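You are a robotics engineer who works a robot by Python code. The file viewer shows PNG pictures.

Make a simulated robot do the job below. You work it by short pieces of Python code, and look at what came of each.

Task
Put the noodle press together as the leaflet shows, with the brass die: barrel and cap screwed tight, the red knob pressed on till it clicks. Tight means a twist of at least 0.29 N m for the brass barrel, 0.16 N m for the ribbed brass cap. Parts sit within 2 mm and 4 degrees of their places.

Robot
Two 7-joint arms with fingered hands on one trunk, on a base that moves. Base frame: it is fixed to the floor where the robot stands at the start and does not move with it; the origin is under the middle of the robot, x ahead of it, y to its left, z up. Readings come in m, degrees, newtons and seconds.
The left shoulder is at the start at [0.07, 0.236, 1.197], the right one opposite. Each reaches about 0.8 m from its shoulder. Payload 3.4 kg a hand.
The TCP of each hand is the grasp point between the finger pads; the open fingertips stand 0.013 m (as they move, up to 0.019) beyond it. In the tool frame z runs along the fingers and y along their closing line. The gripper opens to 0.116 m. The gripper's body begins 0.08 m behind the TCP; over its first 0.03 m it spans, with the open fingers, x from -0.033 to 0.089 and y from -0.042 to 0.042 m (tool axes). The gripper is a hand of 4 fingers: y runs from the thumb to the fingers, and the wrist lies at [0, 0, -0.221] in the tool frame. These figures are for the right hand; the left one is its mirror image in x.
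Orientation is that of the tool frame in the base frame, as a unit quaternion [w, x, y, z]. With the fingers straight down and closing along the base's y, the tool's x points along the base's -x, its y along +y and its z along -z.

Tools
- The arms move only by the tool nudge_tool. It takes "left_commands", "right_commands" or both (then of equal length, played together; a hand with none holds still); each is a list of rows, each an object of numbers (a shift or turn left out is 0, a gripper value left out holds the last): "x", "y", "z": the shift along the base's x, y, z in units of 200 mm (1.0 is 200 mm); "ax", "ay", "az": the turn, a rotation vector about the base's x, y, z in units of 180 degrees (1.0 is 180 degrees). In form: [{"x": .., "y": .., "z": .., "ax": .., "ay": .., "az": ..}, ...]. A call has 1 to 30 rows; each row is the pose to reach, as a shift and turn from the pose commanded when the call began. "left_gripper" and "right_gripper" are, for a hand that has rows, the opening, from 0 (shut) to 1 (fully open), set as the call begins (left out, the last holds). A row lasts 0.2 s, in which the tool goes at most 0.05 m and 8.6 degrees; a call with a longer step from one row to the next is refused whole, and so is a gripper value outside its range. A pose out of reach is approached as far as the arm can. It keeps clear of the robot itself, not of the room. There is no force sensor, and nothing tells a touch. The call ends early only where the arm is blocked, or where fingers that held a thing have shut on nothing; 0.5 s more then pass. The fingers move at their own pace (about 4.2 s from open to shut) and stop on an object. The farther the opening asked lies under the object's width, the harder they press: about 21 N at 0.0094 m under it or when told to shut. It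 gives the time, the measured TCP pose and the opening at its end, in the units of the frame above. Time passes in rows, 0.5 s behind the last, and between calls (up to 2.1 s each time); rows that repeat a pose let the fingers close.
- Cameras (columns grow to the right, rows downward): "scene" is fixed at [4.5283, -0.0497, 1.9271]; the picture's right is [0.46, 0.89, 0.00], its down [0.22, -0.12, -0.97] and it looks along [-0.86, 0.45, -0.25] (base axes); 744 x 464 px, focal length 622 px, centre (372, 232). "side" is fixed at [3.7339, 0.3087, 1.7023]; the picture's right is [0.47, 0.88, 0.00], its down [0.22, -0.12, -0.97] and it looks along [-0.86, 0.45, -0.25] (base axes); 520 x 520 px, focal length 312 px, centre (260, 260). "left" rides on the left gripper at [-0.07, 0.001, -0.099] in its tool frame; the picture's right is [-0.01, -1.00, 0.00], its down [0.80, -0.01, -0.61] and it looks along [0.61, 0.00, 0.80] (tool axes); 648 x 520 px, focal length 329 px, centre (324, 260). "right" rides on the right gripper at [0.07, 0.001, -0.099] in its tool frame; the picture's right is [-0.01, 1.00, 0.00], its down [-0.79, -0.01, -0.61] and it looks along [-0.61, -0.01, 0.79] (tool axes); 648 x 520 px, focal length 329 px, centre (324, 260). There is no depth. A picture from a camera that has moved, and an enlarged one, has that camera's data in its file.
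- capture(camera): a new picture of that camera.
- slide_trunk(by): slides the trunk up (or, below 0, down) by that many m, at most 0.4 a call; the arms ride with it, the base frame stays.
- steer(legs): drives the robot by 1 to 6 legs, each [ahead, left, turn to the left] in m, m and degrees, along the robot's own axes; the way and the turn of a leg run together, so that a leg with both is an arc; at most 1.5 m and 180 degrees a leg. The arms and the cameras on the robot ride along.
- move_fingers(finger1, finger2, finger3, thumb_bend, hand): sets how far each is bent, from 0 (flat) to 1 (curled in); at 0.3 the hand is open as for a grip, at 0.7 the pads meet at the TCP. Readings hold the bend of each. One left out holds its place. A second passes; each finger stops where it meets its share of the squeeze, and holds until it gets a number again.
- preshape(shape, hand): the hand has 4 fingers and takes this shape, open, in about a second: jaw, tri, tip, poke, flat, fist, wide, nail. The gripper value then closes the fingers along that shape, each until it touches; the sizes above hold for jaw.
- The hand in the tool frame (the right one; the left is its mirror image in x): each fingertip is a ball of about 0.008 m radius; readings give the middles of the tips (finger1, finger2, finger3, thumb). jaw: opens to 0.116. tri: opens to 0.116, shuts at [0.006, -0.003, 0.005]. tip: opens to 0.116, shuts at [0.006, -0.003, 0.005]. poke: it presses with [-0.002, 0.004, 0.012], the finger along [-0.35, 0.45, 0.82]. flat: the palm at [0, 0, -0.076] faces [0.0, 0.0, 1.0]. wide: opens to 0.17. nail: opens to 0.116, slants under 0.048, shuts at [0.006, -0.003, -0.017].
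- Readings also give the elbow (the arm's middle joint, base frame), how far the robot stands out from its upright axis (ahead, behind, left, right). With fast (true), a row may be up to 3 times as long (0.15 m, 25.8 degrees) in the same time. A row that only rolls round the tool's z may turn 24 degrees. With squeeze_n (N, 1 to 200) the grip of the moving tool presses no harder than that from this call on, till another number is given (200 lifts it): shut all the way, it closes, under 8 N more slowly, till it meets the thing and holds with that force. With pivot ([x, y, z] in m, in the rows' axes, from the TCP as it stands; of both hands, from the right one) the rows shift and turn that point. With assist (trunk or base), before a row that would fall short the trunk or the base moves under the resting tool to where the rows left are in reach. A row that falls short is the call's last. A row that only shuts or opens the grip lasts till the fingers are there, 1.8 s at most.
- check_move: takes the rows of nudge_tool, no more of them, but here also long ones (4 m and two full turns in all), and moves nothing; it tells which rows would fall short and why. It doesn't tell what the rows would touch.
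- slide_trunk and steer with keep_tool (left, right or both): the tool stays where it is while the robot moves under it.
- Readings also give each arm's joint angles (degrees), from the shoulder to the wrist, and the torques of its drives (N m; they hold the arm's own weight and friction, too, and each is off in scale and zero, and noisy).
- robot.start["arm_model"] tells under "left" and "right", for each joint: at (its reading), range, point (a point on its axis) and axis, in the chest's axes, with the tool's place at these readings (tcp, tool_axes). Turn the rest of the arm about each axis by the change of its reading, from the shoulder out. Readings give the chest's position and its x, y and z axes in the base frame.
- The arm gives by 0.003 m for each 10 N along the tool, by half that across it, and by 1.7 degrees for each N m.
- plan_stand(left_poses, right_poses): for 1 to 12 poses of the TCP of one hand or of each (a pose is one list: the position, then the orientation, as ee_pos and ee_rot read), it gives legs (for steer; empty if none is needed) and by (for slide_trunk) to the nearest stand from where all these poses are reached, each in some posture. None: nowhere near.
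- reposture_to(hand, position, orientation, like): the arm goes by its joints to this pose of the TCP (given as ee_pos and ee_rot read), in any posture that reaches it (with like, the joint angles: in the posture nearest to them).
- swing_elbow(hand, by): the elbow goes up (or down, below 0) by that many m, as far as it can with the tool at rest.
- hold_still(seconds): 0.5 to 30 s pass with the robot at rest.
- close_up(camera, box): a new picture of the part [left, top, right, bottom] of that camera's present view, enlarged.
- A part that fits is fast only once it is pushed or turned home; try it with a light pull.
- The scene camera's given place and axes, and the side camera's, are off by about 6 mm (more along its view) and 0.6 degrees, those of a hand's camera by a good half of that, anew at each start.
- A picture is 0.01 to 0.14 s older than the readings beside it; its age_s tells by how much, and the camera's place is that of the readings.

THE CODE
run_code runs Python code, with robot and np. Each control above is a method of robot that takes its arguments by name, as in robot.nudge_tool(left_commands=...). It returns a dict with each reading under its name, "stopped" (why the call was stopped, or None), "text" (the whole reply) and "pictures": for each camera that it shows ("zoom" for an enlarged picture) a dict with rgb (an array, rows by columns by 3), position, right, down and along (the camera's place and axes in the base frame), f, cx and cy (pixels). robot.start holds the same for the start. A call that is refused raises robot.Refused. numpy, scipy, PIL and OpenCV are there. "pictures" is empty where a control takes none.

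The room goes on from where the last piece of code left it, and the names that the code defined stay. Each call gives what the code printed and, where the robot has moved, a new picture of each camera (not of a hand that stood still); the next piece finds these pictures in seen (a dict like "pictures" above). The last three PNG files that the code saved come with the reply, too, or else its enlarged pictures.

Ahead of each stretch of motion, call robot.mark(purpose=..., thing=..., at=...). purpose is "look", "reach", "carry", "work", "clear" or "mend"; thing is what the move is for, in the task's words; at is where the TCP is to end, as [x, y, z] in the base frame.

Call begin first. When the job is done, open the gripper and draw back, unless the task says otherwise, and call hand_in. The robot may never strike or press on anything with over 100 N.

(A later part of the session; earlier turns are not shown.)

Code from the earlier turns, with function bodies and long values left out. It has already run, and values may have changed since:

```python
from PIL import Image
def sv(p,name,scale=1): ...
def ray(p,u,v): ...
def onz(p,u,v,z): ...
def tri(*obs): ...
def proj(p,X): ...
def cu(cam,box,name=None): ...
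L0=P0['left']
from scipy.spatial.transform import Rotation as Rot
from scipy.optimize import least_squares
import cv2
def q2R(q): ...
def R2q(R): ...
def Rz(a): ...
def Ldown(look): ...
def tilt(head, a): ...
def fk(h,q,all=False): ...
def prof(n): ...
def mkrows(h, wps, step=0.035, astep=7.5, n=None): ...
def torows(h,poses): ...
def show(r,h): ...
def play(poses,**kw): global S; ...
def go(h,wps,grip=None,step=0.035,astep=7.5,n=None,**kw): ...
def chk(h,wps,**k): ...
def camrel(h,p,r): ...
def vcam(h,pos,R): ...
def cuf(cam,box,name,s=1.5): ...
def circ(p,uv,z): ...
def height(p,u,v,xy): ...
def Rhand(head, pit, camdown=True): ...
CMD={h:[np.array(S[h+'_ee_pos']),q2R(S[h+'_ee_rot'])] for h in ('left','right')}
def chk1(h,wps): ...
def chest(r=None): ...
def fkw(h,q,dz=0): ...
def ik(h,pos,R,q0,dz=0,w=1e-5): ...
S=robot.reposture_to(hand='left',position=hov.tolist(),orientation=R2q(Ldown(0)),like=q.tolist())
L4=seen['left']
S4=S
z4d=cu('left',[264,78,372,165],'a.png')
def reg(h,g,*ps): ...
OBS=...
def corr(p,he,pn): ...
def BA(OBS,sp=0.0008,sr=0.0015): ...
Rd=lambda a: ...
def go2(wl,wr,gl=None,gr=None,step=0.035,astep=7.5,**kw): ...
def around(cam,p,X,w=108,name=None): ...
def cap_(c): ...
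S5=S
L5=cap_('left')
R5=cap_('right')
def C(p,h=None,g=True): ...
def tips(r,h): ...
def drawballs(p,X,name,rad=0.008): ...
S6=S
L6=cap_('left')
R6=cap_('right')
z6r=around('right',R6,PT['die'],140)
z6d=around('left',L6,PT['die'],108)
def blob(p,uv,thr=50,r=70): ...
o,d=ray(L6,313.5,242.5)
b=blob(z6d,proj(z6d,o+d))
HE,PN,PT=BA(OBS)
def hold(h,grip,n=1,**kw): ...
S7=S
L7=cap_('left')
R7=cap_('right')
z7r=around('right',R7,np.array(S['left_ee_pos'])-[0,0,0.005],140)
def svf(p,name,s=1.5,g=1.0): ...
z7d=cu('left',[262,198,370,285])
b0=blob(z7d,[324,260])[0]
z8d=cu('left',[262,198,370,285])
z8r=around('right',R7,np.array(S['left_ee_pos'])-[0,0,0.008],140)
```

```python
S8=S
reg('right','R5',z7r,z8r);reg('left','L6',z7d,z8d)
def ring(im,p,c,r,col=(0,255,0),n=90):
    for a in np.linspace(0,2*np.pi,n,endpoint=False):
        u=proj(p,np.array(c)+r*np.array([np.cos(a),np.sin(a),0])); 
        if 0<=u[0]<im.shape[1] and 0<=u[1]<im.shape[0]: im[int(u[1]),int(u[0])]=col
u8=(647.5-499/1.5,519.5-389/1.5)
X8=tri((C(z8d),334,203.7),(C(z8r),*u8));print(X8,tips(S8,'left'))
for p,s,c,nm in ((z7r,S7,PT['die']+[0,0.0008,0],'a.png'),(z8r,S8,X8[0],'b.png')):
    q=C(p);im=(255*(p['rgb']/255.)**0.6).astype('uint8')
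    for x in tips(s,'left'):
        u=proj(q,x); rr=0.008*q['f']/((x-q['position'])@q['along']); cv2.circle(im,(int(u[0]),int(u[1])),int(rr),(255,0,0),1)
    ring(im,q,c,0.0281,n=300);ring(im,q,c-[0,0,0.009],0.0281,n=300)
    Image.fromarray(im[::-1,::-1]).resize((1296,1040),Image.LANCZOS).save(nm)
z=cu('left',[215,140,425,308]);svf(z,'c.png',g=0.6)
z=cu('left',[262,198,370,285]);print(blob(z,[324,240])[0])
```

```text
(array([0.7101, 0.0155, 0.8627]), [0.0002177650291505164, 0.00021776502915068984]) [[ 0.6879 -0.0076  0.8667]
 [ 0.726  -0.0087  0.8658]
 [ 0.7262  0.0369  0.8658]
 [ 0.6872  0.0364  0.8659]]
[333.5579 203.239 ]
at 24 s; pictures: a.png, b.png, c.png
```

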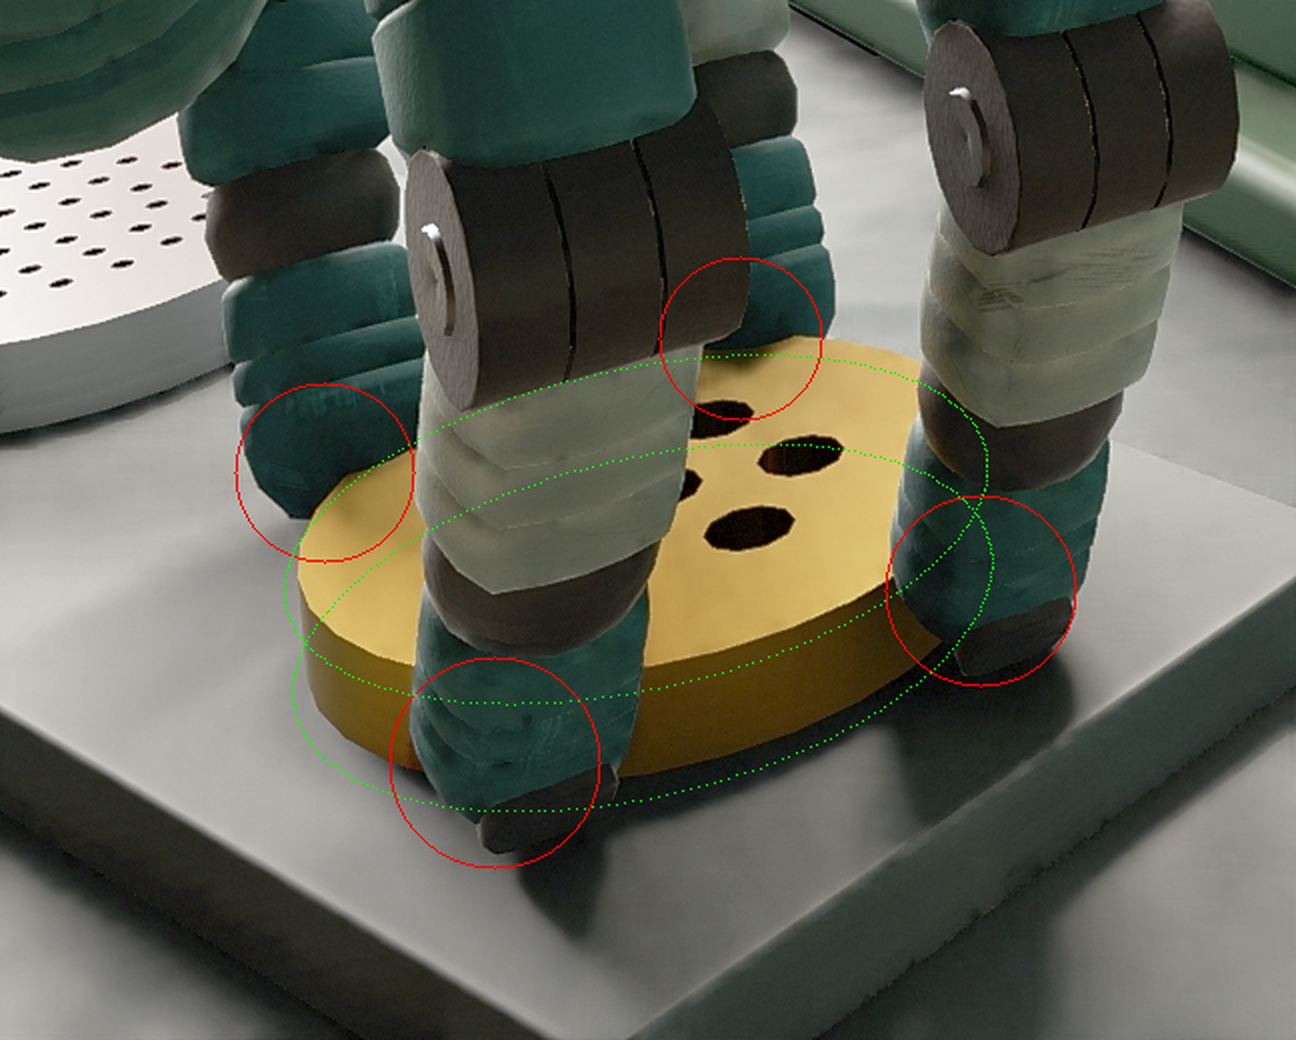

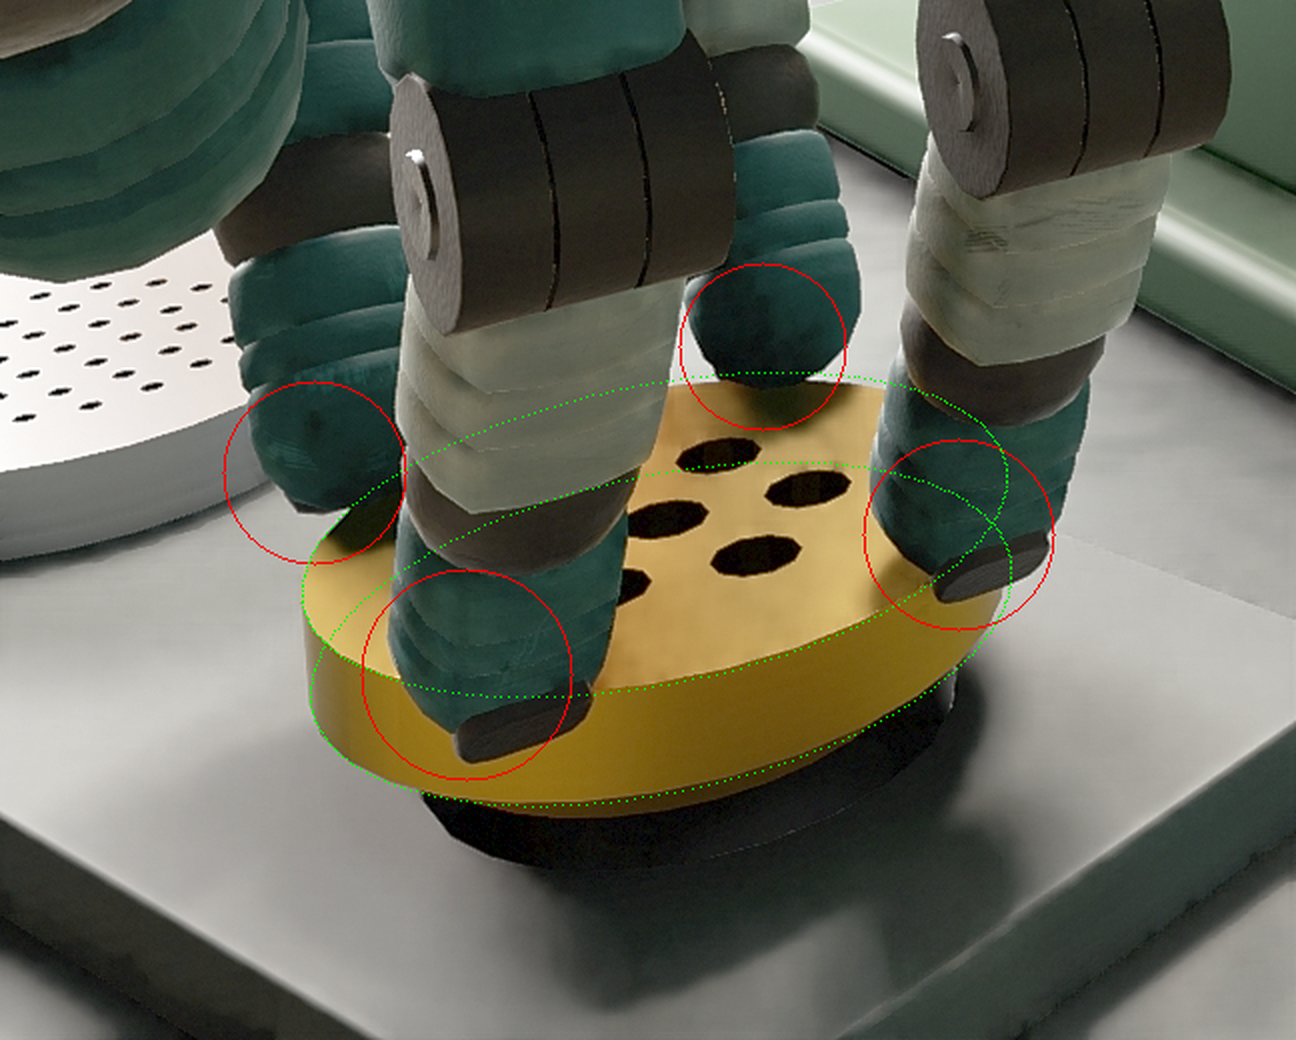

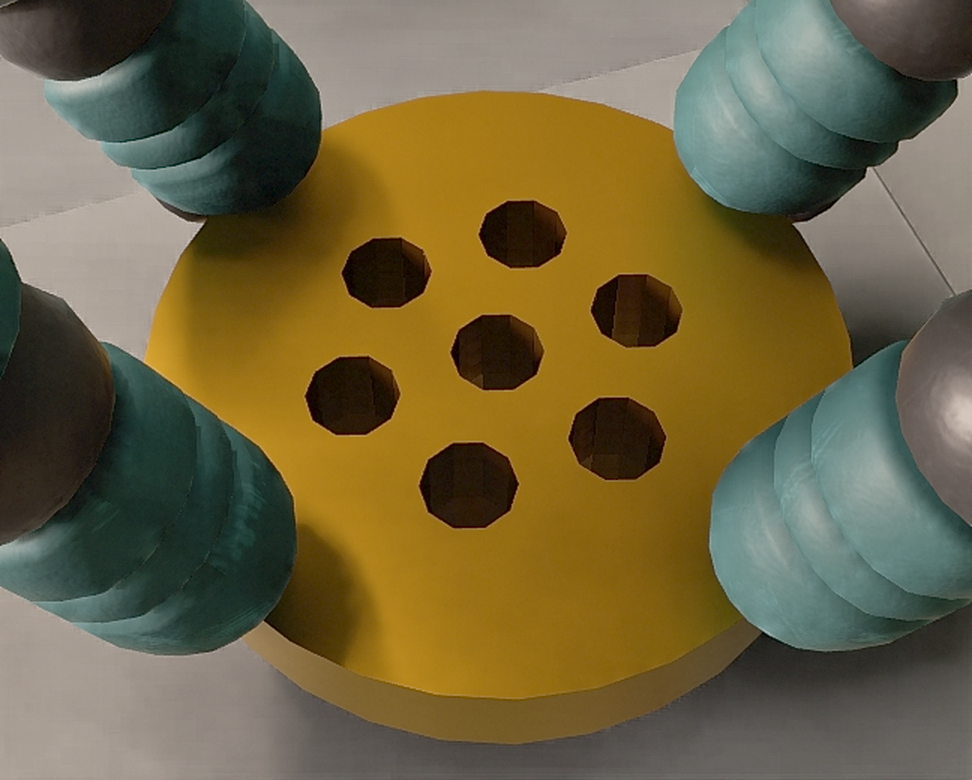

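```python
for p in (R5,R6,R7,z7r,z8r): print(p['position'],p['along'])
robot.mark(purpose='mend',thing='brass die',at=[0.7155,-0.0028,0.8705])
go('left',[([0.7095,0.0142,0.877],None),([0.7155,-0.0028,0.877],None),([0.7155,-0.0028,0.8715],None)],step=0.005)
print(S['left_fingertips'])
z9d=cu('left',[262,198,370,285]);print(blob(z9d,[330,210])[0])
z9r=around('right',R7,np.array(S['left_ee_pos'])-[0,0,0.012],140);print(z9r['position'],z9r['along'])
svf(z9r,'a.png',g=0.6)
```

```text
[ 0.6342 -0.2398  0.9879] [ 0.6136  0.7746 -0.1533]
[ 0.6337 -0.2398  0.9879] [ 0.6134  0.7748 -0.1535]
[ 0.6346 -0.2374  0.9884] [ 0.6147  0.7738 -0.1526]
[ 0.6346 -0.2374  0.9884] [ 0.6147  0.7738 -0.1526]
[ 0.6346 -0.2371  0.9886] [ 0.6147  0.7738 -0.1527]
left t 26.2 stop None pos [0.7145, -0.0033, 0.8707] err mm [-1.  -0.5 -0.8] rot err [-0.11  0.23 -0.11] grip 0.0316
   q [107.8, 43.9, -121.0, 104.4, -81.5, 69.1, 162.1] tau [12.06, -0.54, 6.36, -1.25, -0.04, -0.07, -0.04]
[[-0.0191, 0.0225, 0.0035], [0.019, 0.0235, 0.0044], [0.0191, -0.0221, 0.0042], [-0.0199, -0.0215, 0.0042]]
[335.8769 201.6453]
[ 0.6349 -0.2373  0.9884] [ 0.6147  0.7738 -0.1529]
at 26 s; pictures: scene, left, side, a.png
```

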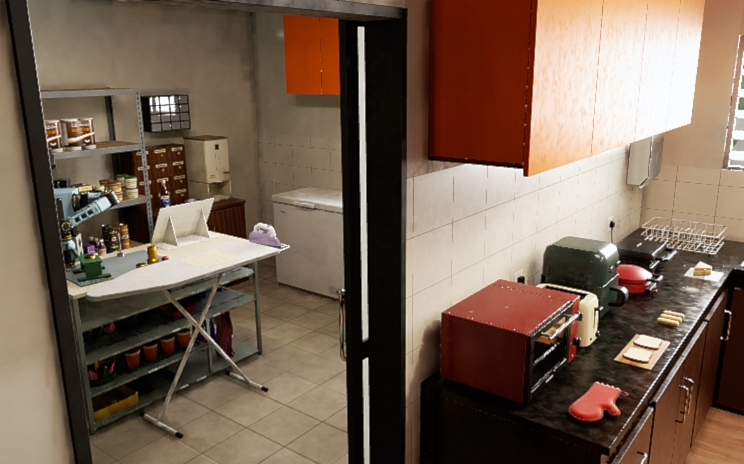

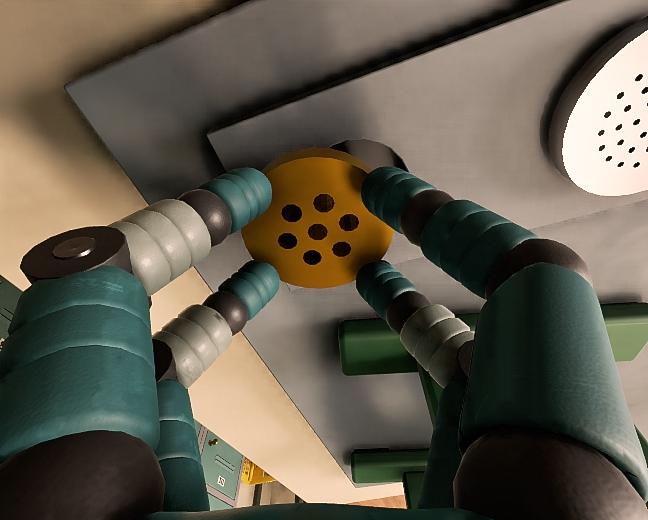

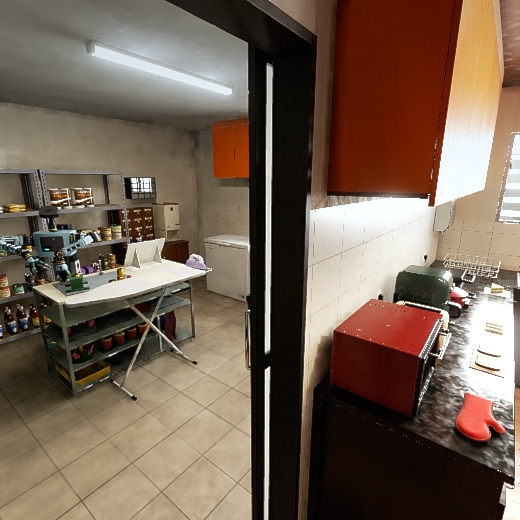

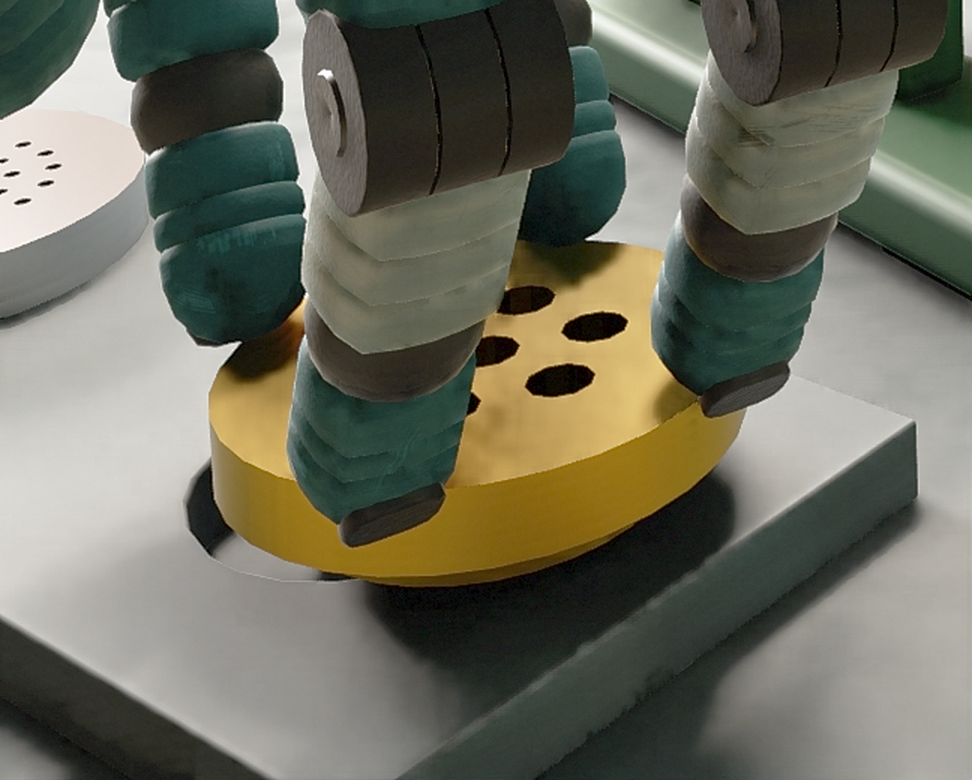

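```python
hold('left',0.058/0.116)
z10d=cu('left',[262,198,370,285]);print(blob(z10d,[330,200])[0])
if S['left_grip_width']>0.054:
    go('left',[([0.7155,-0.0028,0.8575],None)],step=0.006)
S10=S
z10d=cu('left',[262,208,370,295]);b=blob(z10d,[330,260])[0];print(b)
z10r=around('right',R7,np.array(S['left_ee_pos'])-[0,0,0.003],140);print(z10r['position'],z10r['along'])
svf(z10r,'a.png',g=0.6)
```

```text
left t 28.0 stop None pos [0.7147, -0.0033, 0.8708] err mm [-0.8 -0.5 -0.7] rot err [-0.11  0.23 -0.11] grip 0.058
   q [107.8, 43.9, -121.0, 104.4, -81.5, 69.1, 162.0] tau [12.06, 0.31, 5.92, -1.17, 0.08, 0.07, -0.09]
[230.9995 203.7958]
left t 29.1 stop None pos [0.7158, -0.0025, 0.8568] err mm [ 0.3  0.3 -0.7] rot err [-0.11  0.23 -0.11] grip 0.058
   q [106.1, 43.5, -121.6, 103.7, -82.8, 67.6, 162.2] tau [11.22, -0.26, 5.72, -1.03, -0.03, -0.08, -0.04]
[398.2831 190.6789]
[ 0.6348 -0.2373  0.9884] [ 0.6147  0.7738 -0.1528]
at 29 s; pictures: scene, left, side, a.png
```

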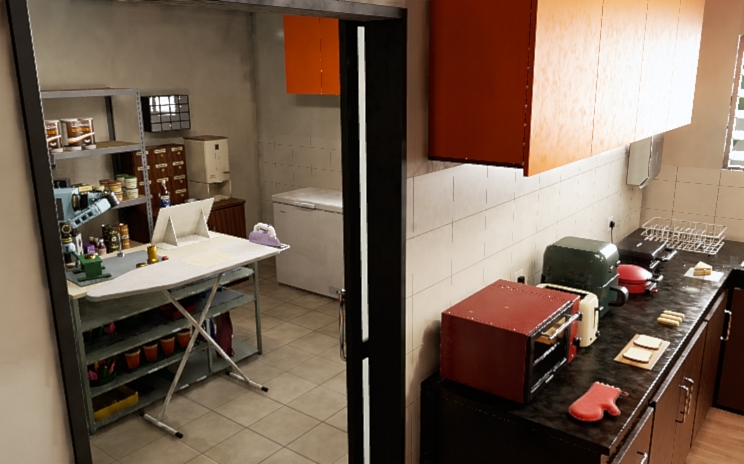

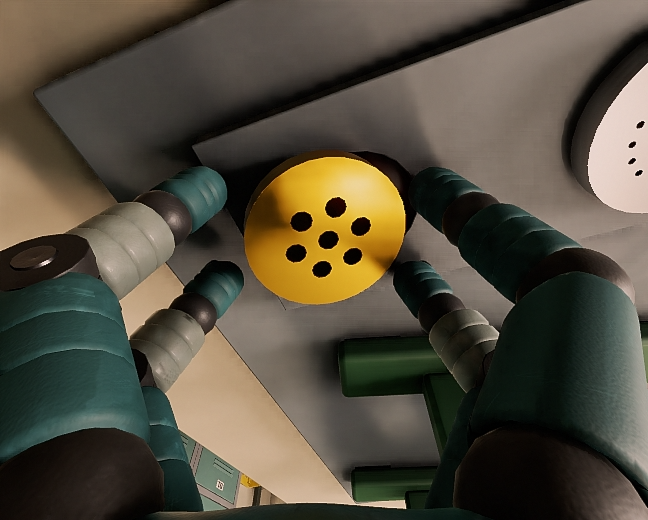

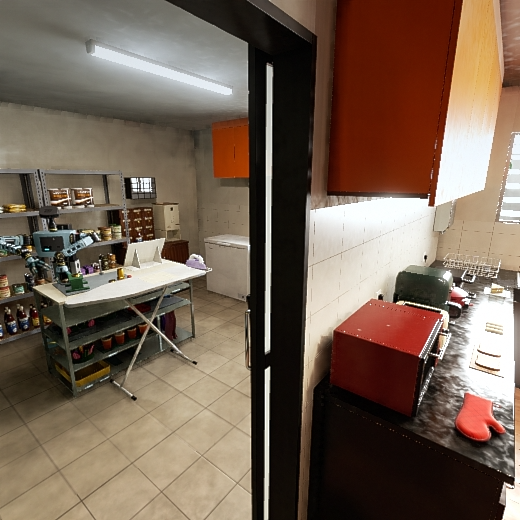

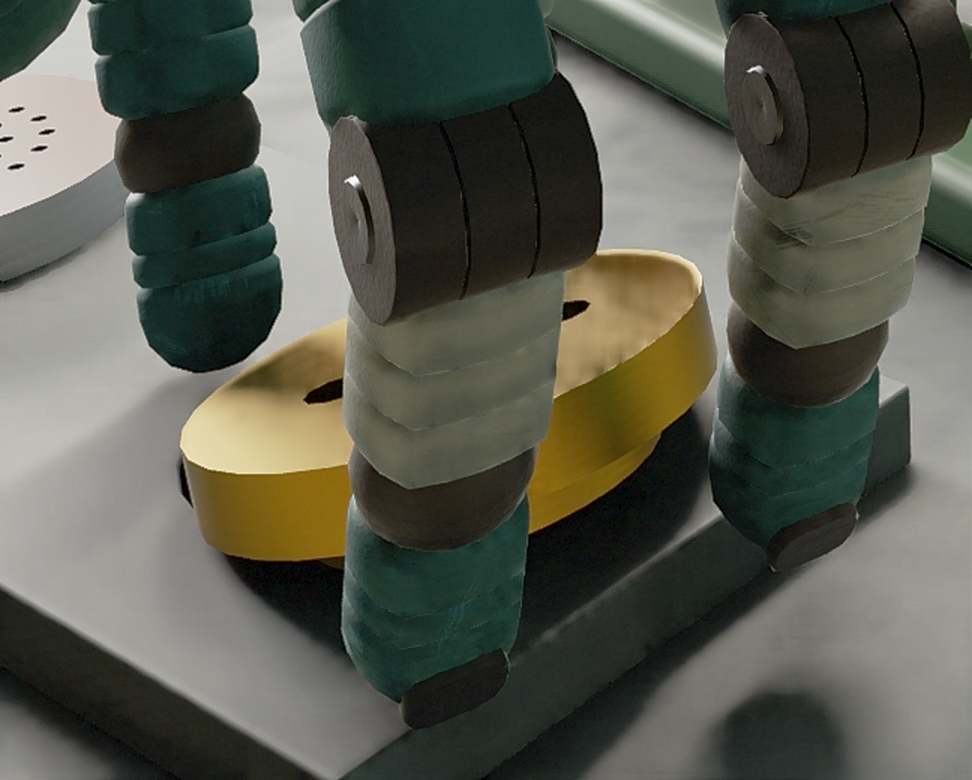

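```python
def holes(p,thr=50):
    g=p['rgb'][...,0]<thr; n,lab,st,ce=cv2.connectedComponentsWithStats(g.astype('uint8'))
    return np.array([ce[i]+.5 for i in range(1,n) if st[i,4]>300 and 0.68<st[i,4]/(st[i,2]*st[i,3])<0.85 and st[i,0]>0 and st[i,1]>0 and st[i,0]+st[i,2]<648 and st[i,1]+st[i,3]<520])
H0=np.array([onz(C(z4d),*u,PT['die'][2]) for u in holes(z4d)]);H0-=H0.mean(0);print(np.linalg.norm(H0,axis=1))
# camera in tool frame, averaged
cr=[camrel('left',p,s) for p,s in ((L0,robot.start),(L4,S4),(L5,S5),(L6,S6),(L7,S7),(z8d,S8),(z10d,S10))]
print(np.array([c[0] for c in cr]))
CRL=(np.mean([c[0] for c in cr],0),Rot.from_matrix([c[1] for c in cr]).mean().as_matrix())
def toolcam(p):
    q=dict(p);q.update(position=CRL[0],right=CRL[1][:,0],down=CRL[1][:,1],along=CRL[1][:,2]);return corr(q,HE['left'],np.zeros(6))
def diepose(p,thr=50):
    q=toolcam(p);U=holes(p,thr);c=U[np.argmin(np.linalg.norm(U-U.mean(0),axis=1))];rr=np.sort(np.linalg.norm(H0,axis=1))[1:].mean()
    best=None
    for a0 in (0,20,40):
        def f(x):
            a=np.radians(np.arange(6)*60);M=np.r_[[[0,0,0]],np.c_[rr*np.cos(a),rr*np.sin(a),0*a]]
            V=np.array([proj(q,x[:3]+m) for m in (Rot.from_rotvec([x[3],x[4],0])*Rot.from_rotvec([0,0,x[5]])).apply(M)])
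            return np.concatenate([V[np.argmin(np.linalg.norm(V-u,axis=1))]-u for u in U])
        s=least_squares(f,np.r_[onz(q,*c,0.003),0,0,np.radians(a0)],x_scale=[1e-3]*3+[.03]*3)
        if best is None or s.cost<best.cost: best=s
    return best.x[:3],np.degrees(best.x[3:5]),len(U),best.cost
z=cu('left',[240,155,420,310]);print(diepose(z));print('closed before',diepose(z7d));print('slipped',diepose(z8d))
svf(cu('left',[200,130,440,322]),'a.png',g=0.6)
reg('right','x',z9r,z10r)
print('hole',circ(C(z9r),[(647.5-u/1.5,519.5-v/1.5) for u,v in ((208,463),(187,497),(186,530),(215,560),(265,578),(335,581))],0.8445))
```

```text
[0.012  0.0119 0.0119 0.     0.012  0.0119 0.0119]
[[-0.0688  0.0014 -0.0992]
 [-0.0681 -0.0004 -0.0985]
 [-0.0709 -0.0003 -0.0981]
 [-0.071  -0.001  -0.0984]
 [-0.0694  0.0017 -0.0976]
 [-0.0676 -0.0009 -0.0998]
 [-0.0694 -0.0007 -0.099 ]]
(array([-0.0011, -0.0042,  0.0005]), array([-12.3788,   4.5447]), 7, np.float64(0.027404528386996998))
closed before (array([0.0011, 0.0001, 0.0031]), array([0.5202, 0.091 ]), 7, np.float64(0.2753262398956307))
slipped (array([ 0.0012, -0.0004,  0.0091]), array([-0.3708, -0.422 ]), 6, np.float64(0.4488648896283231))
hole (array([0.7093, 0.0122, 0.0213]), np.float64(7.188691951945728e-05))
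at 29 s; pictures: a.png
```

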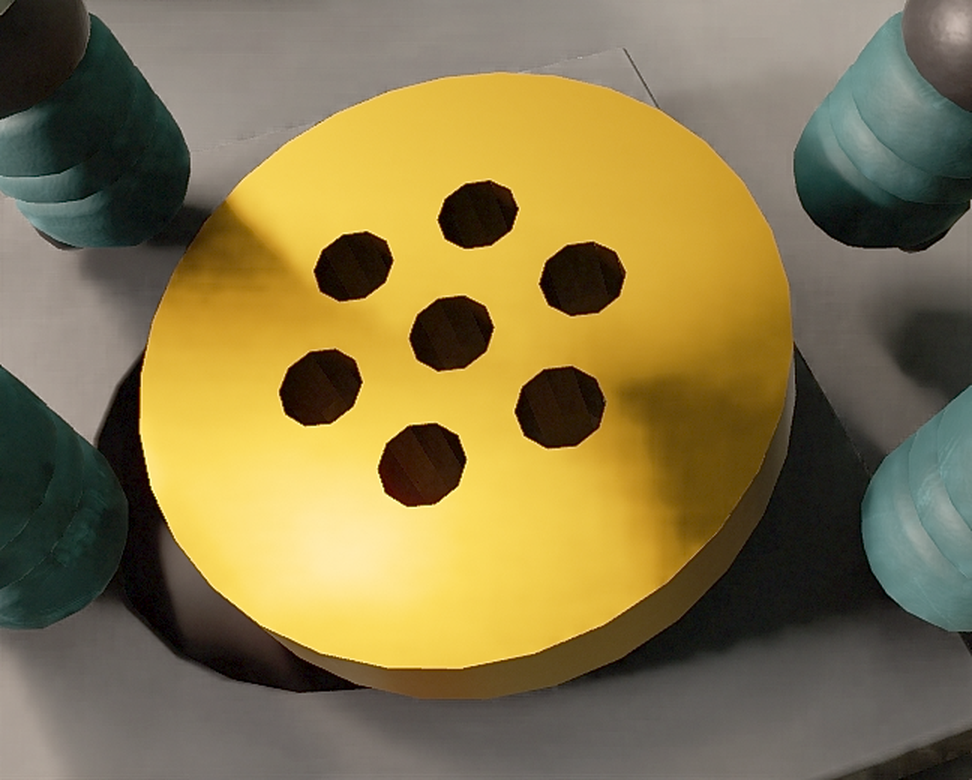

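```python
robot.mark(purpose='mend',thing='brass die',at=[0.717,-0.0084,0.857])
go('left',[([0.7189,-0.0125,0.8567],None)],step=0.003)
print(diepose(cu('left',[240,155,420,310])))
go('left',[([0.717,-0.0084,0.857],None)],step=0.003)
print(diepose(cu('left',[240,155,420,310])))
z=around('right',R7,np.array(S['left_ee_pos'])-[0,0,0.003],140);svf(z,'a.png',g=0.6)
```

```text
left t 30.7 stop None pos [0.7192, -0.0117, 0.8573] err mm [0.3 0.8 0.6] rot err [-0.11  0.23 -0.11] grip 0.059
   q [105.4, 41.5, -121.0, 101.7, -82.2, 67.6, 162.1] tau [11.54, -0.68, 6.13, -1.53, -0.03, -0.38, -0.09]
(array([-0.0038, -0.0098, -0.0011]), array([-15.1807,   4.9333]), 7, np.float64(0.9911761186331063))
left t 31.9 stop None pos [0.7187, -0.0087, 0.8562] err mm [ 1.7 -0.3 -0.8] rot err [-0.23  0.23 -0.11] grip 0.0576
   q [107.0, 41.7, -122.8, 102.6, -81.4, 66.6, 162.1] tau [12.29, -0.46, 5.58, -1.3, 0.07, 0.02, -0.06]
(array([-0.002 , -0.0069, -0.0014]), array([-14.979 ,   5.3256]), 7, np.float64(0.06582998725141559))
at 32 s; pictures: scene, left, side, a.png
```

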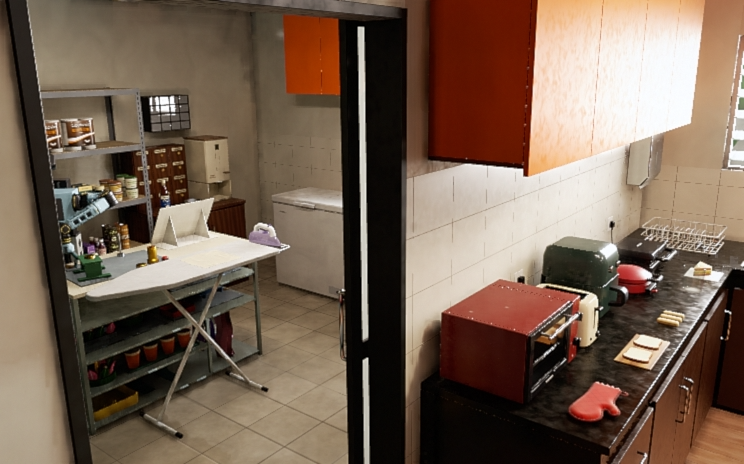

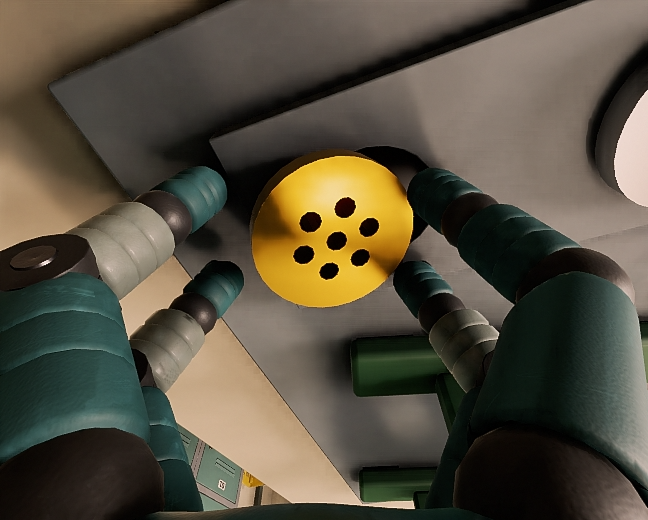

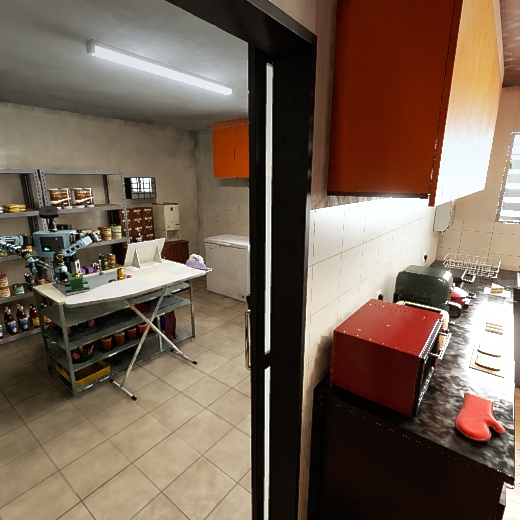

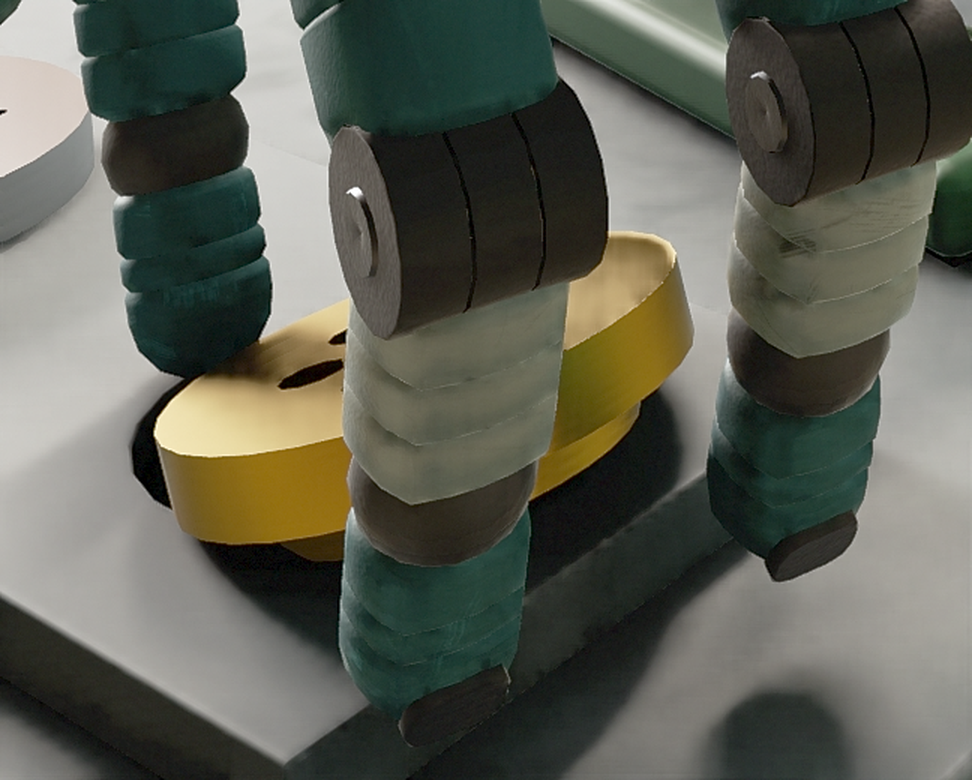

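```python
robot.mark(purpose='mend',thing='brass die',at=[0.7205,-0.0205,0.8565])
go('left',[([0.7205,-0.0205,0.8565],None)],step=0.003)
print(diepose(cu('left',[240,155,420,310])))
z=around('right',R7,np.array(S['left_ee_pos'])-[0,-0.005,0.003],150);svf(z,'a.png',g=0.6)
```

```text
left t 33.7 stop None pos [0.7214, -0.0201, 0.8566] err mm [0.9 0.4 0.1] rot err [-0.    0.23 -0.11] grip 0.0578
   q [106.2, 39.2, -121.9, 100.3, -80.6, 67.0, 162.2] tau [11.64, -0.82, 6.22, -1.22, 0.16, -0.56, -0.06]
(array([-0.0047, -0.0141, -0.0022]), array([-21.8634,   7.781 ]), 7, np.float64(0.06600833638271833))
at 34 s; pictures: scene, left, side, a.png
```

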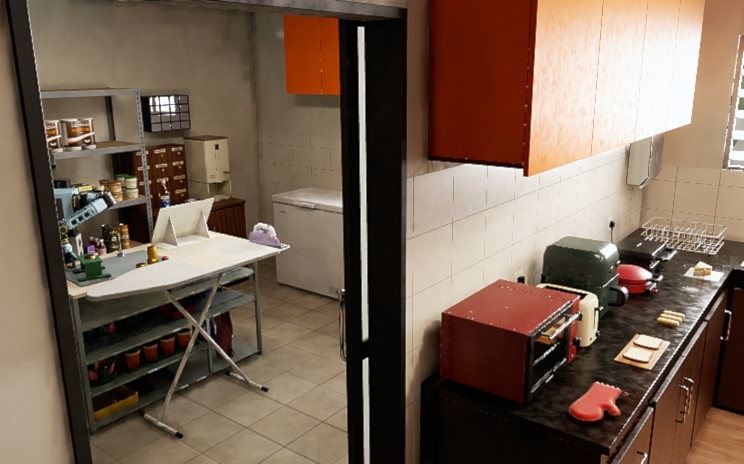

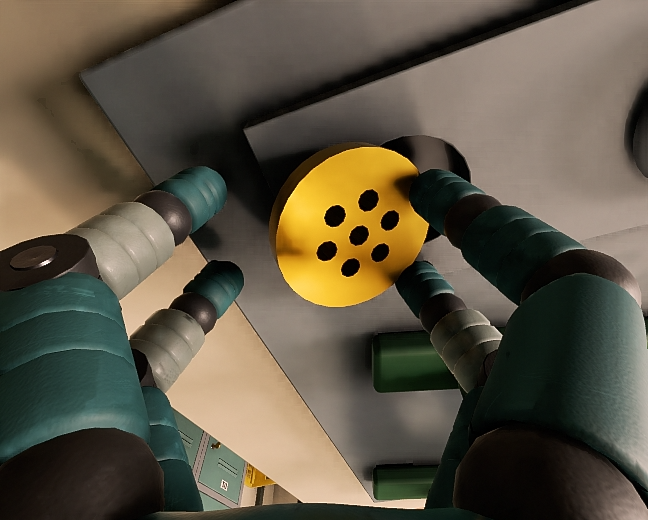

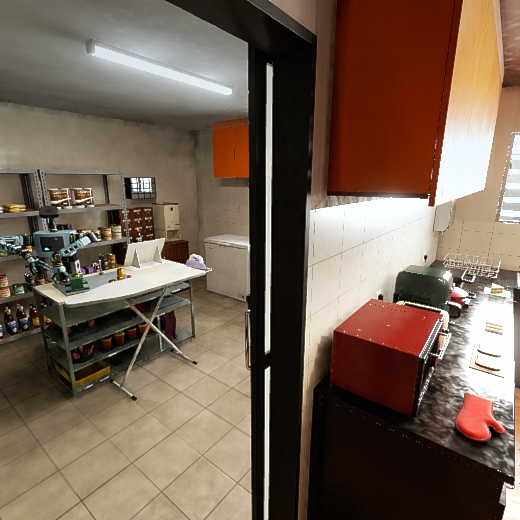

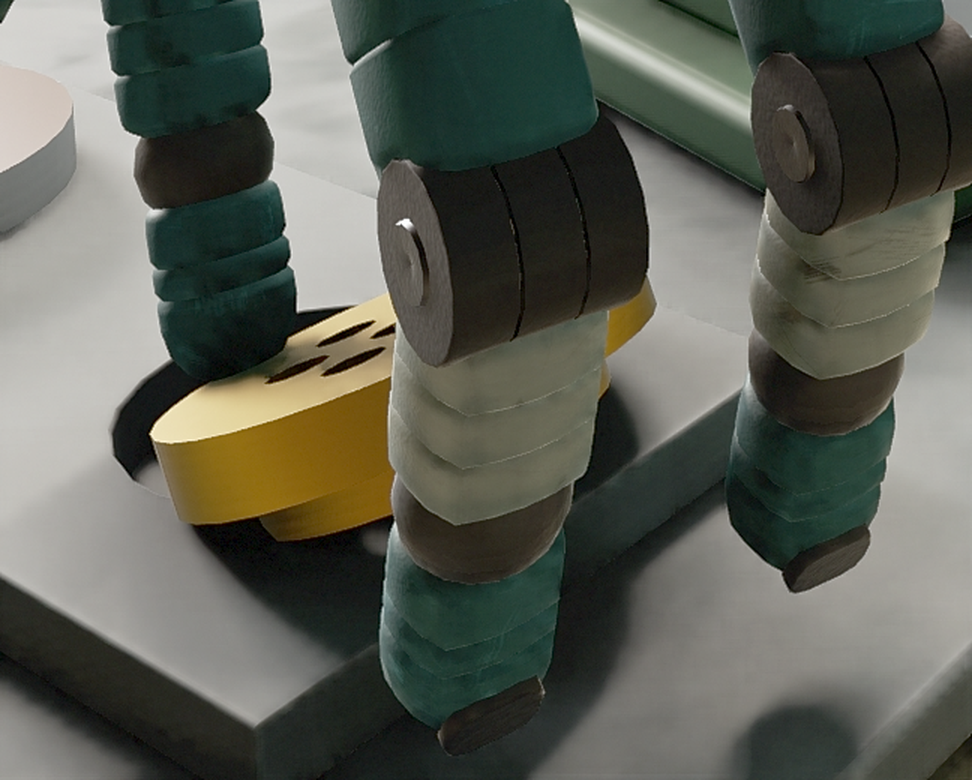

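```python
robot.mark(purpose='mend',thing='brass die',at=[0.7192,-0.0152,0.8565])
go('left',[([0.7219,-0.0248,0.8563],None)],step=0.003)
print(diepose(cu('left',[240,155,420,310])))
go('left',[([0.7192,-0.0152,0.8565],None)],step=0.004)
print(diepose(cu('left',[240,155,420,310])))
z=around('right',R7,np.array(S['left_ee_pos'])-[0,0,0.003],150);svf(z,'a.png',g=0.6)
```

```text
left t 34.5 stop None pos [0.7225, -0.0238, 0.8569] err mm [0.6 1.  0.6] rot err [ 0.11  0.23 -0.  ] grip 0.0582
   q [105.9, 38.4, -121.7, 99.4, -80.3, 67.1, 162.1] tau [11.2, -1.23, 6.73, -1.08, 0.28, -0.92, -0.01]
(array([-0.0058, -0.016 , -0.0033]), array([-26.9175,   9.517 ]), 6, np.float64(0.04890373750428486))
left t 35.6 stop None pos [0.719, -0.0168, 0.8563] err mm [-0.2 -1.6 -0.2] rot err [-0.11  0.23 -0.11] grip 0.0556
   q [106.4, 40.3, -122.2, 101.4, -81.1, 66.8, 162.3] tau [12.02, 0.52, 5.78, -1.01, 0.09, -0.05, -0.05]
(array([-0.0031, -0.0095, -0.0032]), array([-22.9339,   8.1522]), 7, np.float64(0.028172528976585565))
at 36 s; pictures: scene, left, side, a.png
```

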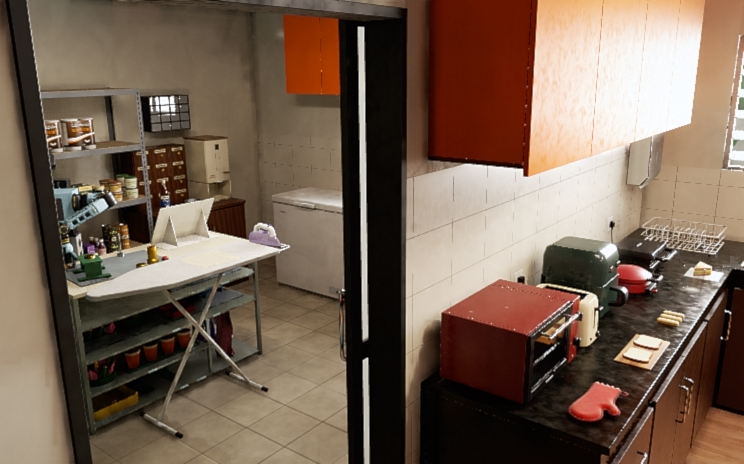

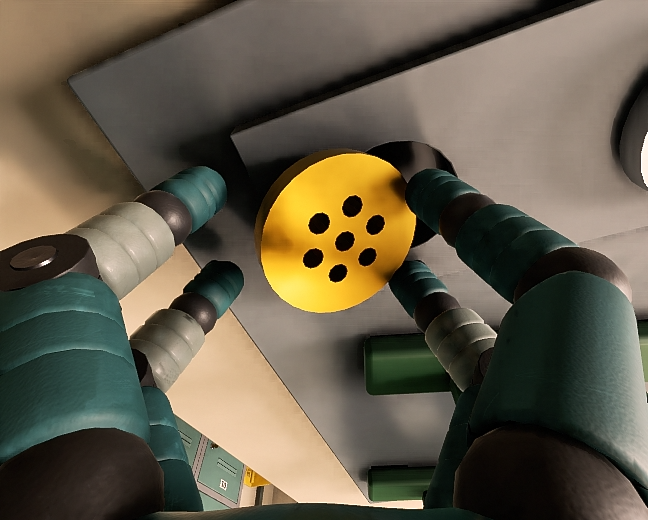

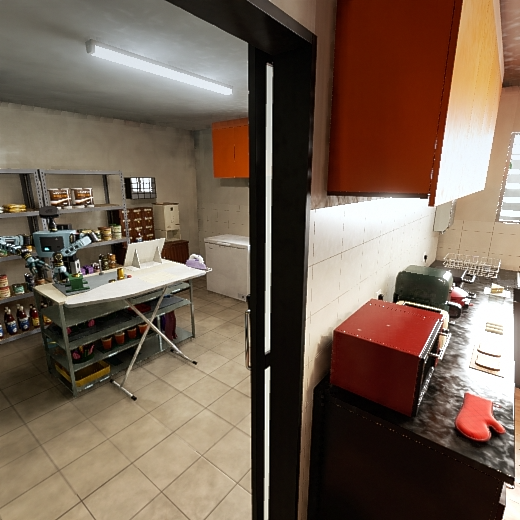

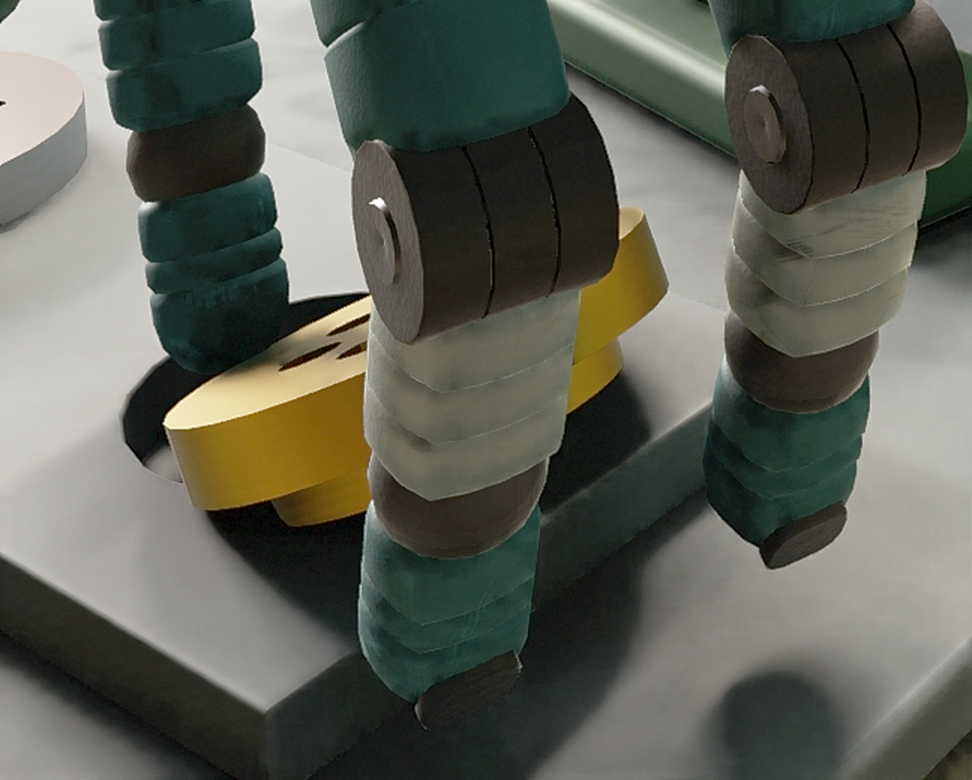

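```python
hold('left',0.070/0.116)
print(S['left_fingertips'])
print(diepose(cu('left',[240,155,420,310])))
z=around('right',R7,np.array(S['left_ee_pos'])-[0,0,0.003],150);svf(z,'a.png',g=0.6)
```

```text
left t 36.3 stop None pos [0.7189, -0.0167, 0.8563] err mm [-0.3 -1.5 -0.2] rot err [-0.11  0.23 -0.  ] grip 0.07
   q [106.4, 40.3, -122.2, 101.4, -81.1, 66.8, 162.3] tau [11.92, 0.1, 5.78, -1.15, 0.05, 0.0, -0.06]
[[-0.0191, 0.0418, 0.0052], [0.0194, 0.042, 0.0051], [0.0195, -0.0423, 0.0048], [-0.018, -0.0428, 0.0045]]
(array([-0.0037, -0.0121, -0.0019]), array([-17.4972,   6.3087]), 7, np.float64(0.019531286655072647))
at 36 s; pictures: scene, left, side, a.png
```

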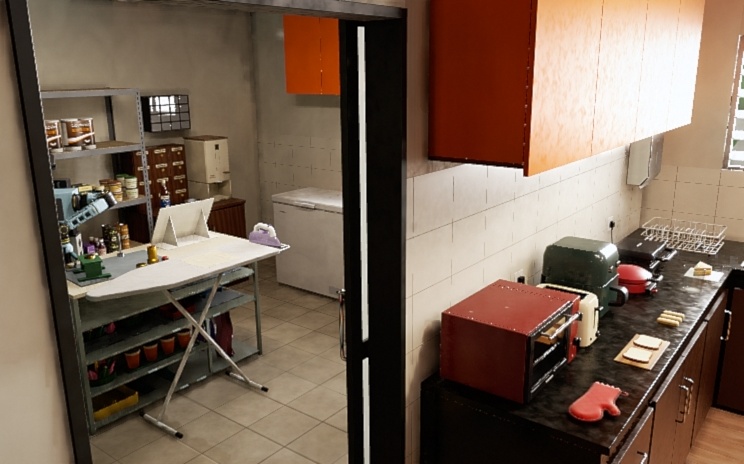

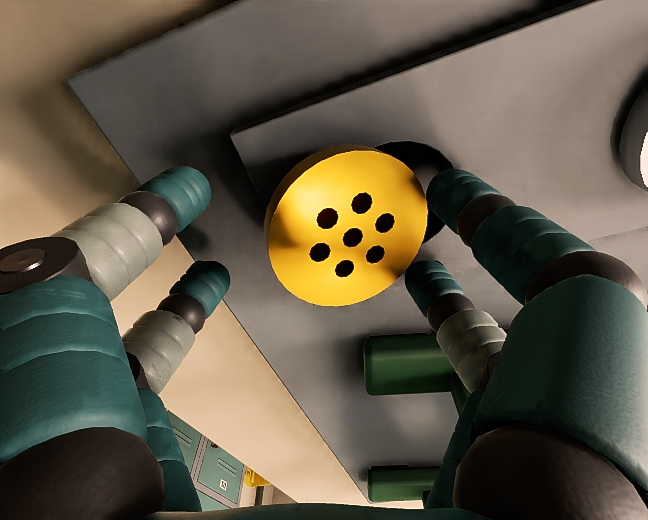

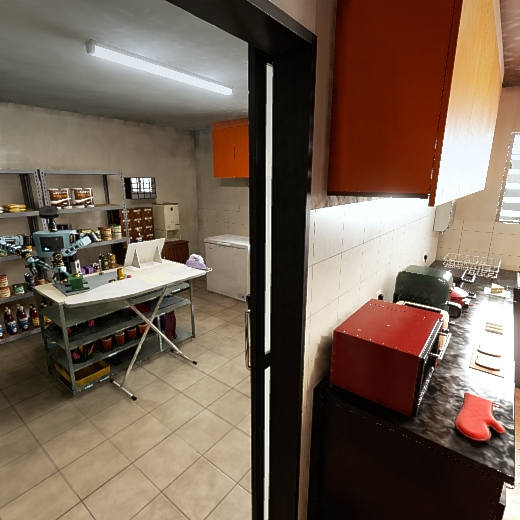

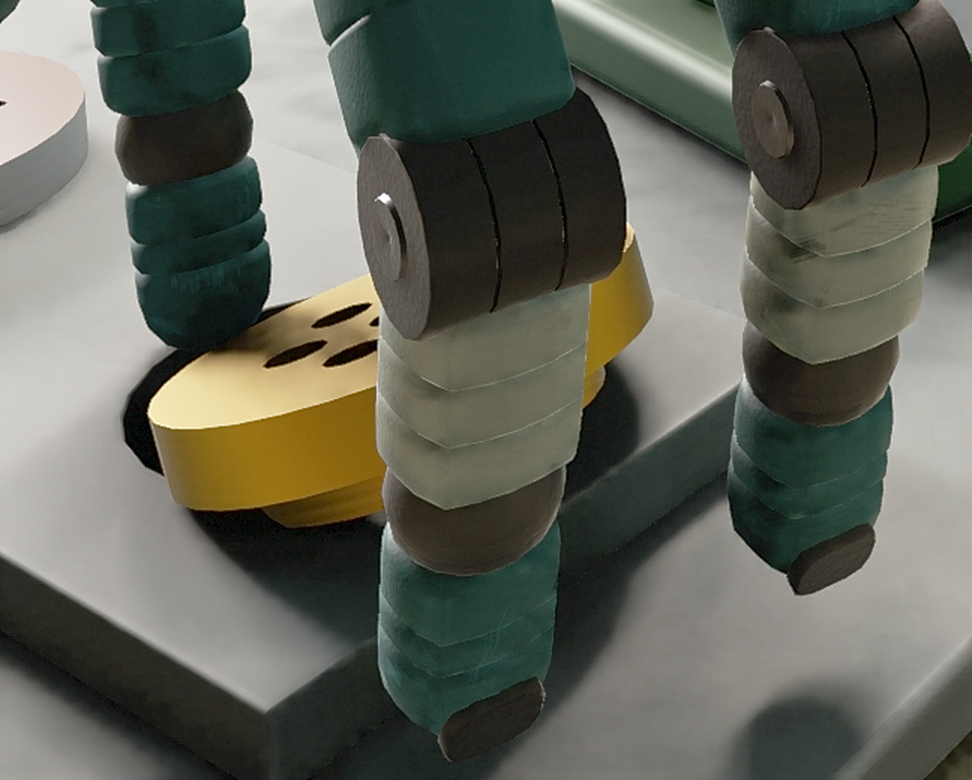

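```python
robot.mark(purpose='mend',thing='brass die',at=[0.708,0.015,0.86])
go('left',[([0.715,-0.004,0.8605],None),([0.708,0.015,0.8595],None)],step=0.005,grip=0.05/0.116)
print(S['left_fingertips'])
print(diepose(cu('left',[240,155,420,310])))
z=around('right',R7,np.array(S['left_ee_pos'])-[0,0,0.003],150);svf(z,'a.png',g=0.6)
```

```text
left t 39.8 stop None pos [0.7082, 0.0143, 0.8609] err mm [ 0.2 -0.7  1.4] rot err [-0.11  0.23 -0.11] grip 0.0504
   q [108.7, 47.2, -123.7, 107.6, -83.2, 67.4, 161.9] tau [11.16, 0.45, 5.12, -0.84, 0.13, 0.45, -0.06]
[[-0.0191, 0.0328, 0.0036], [0.0193, 0.0347, 0.0056], [0.0187, -0.0325, 0.0045], [-0.0183, -0.0322, 0.0042]]
(array([0.0104, 0.0108, 0.    ]), array([-35.7662,  -9.7104]), 3, np.float64(2.1204581132340797e-27))
at 40 s; pictures: scene, left, side, a.png
```

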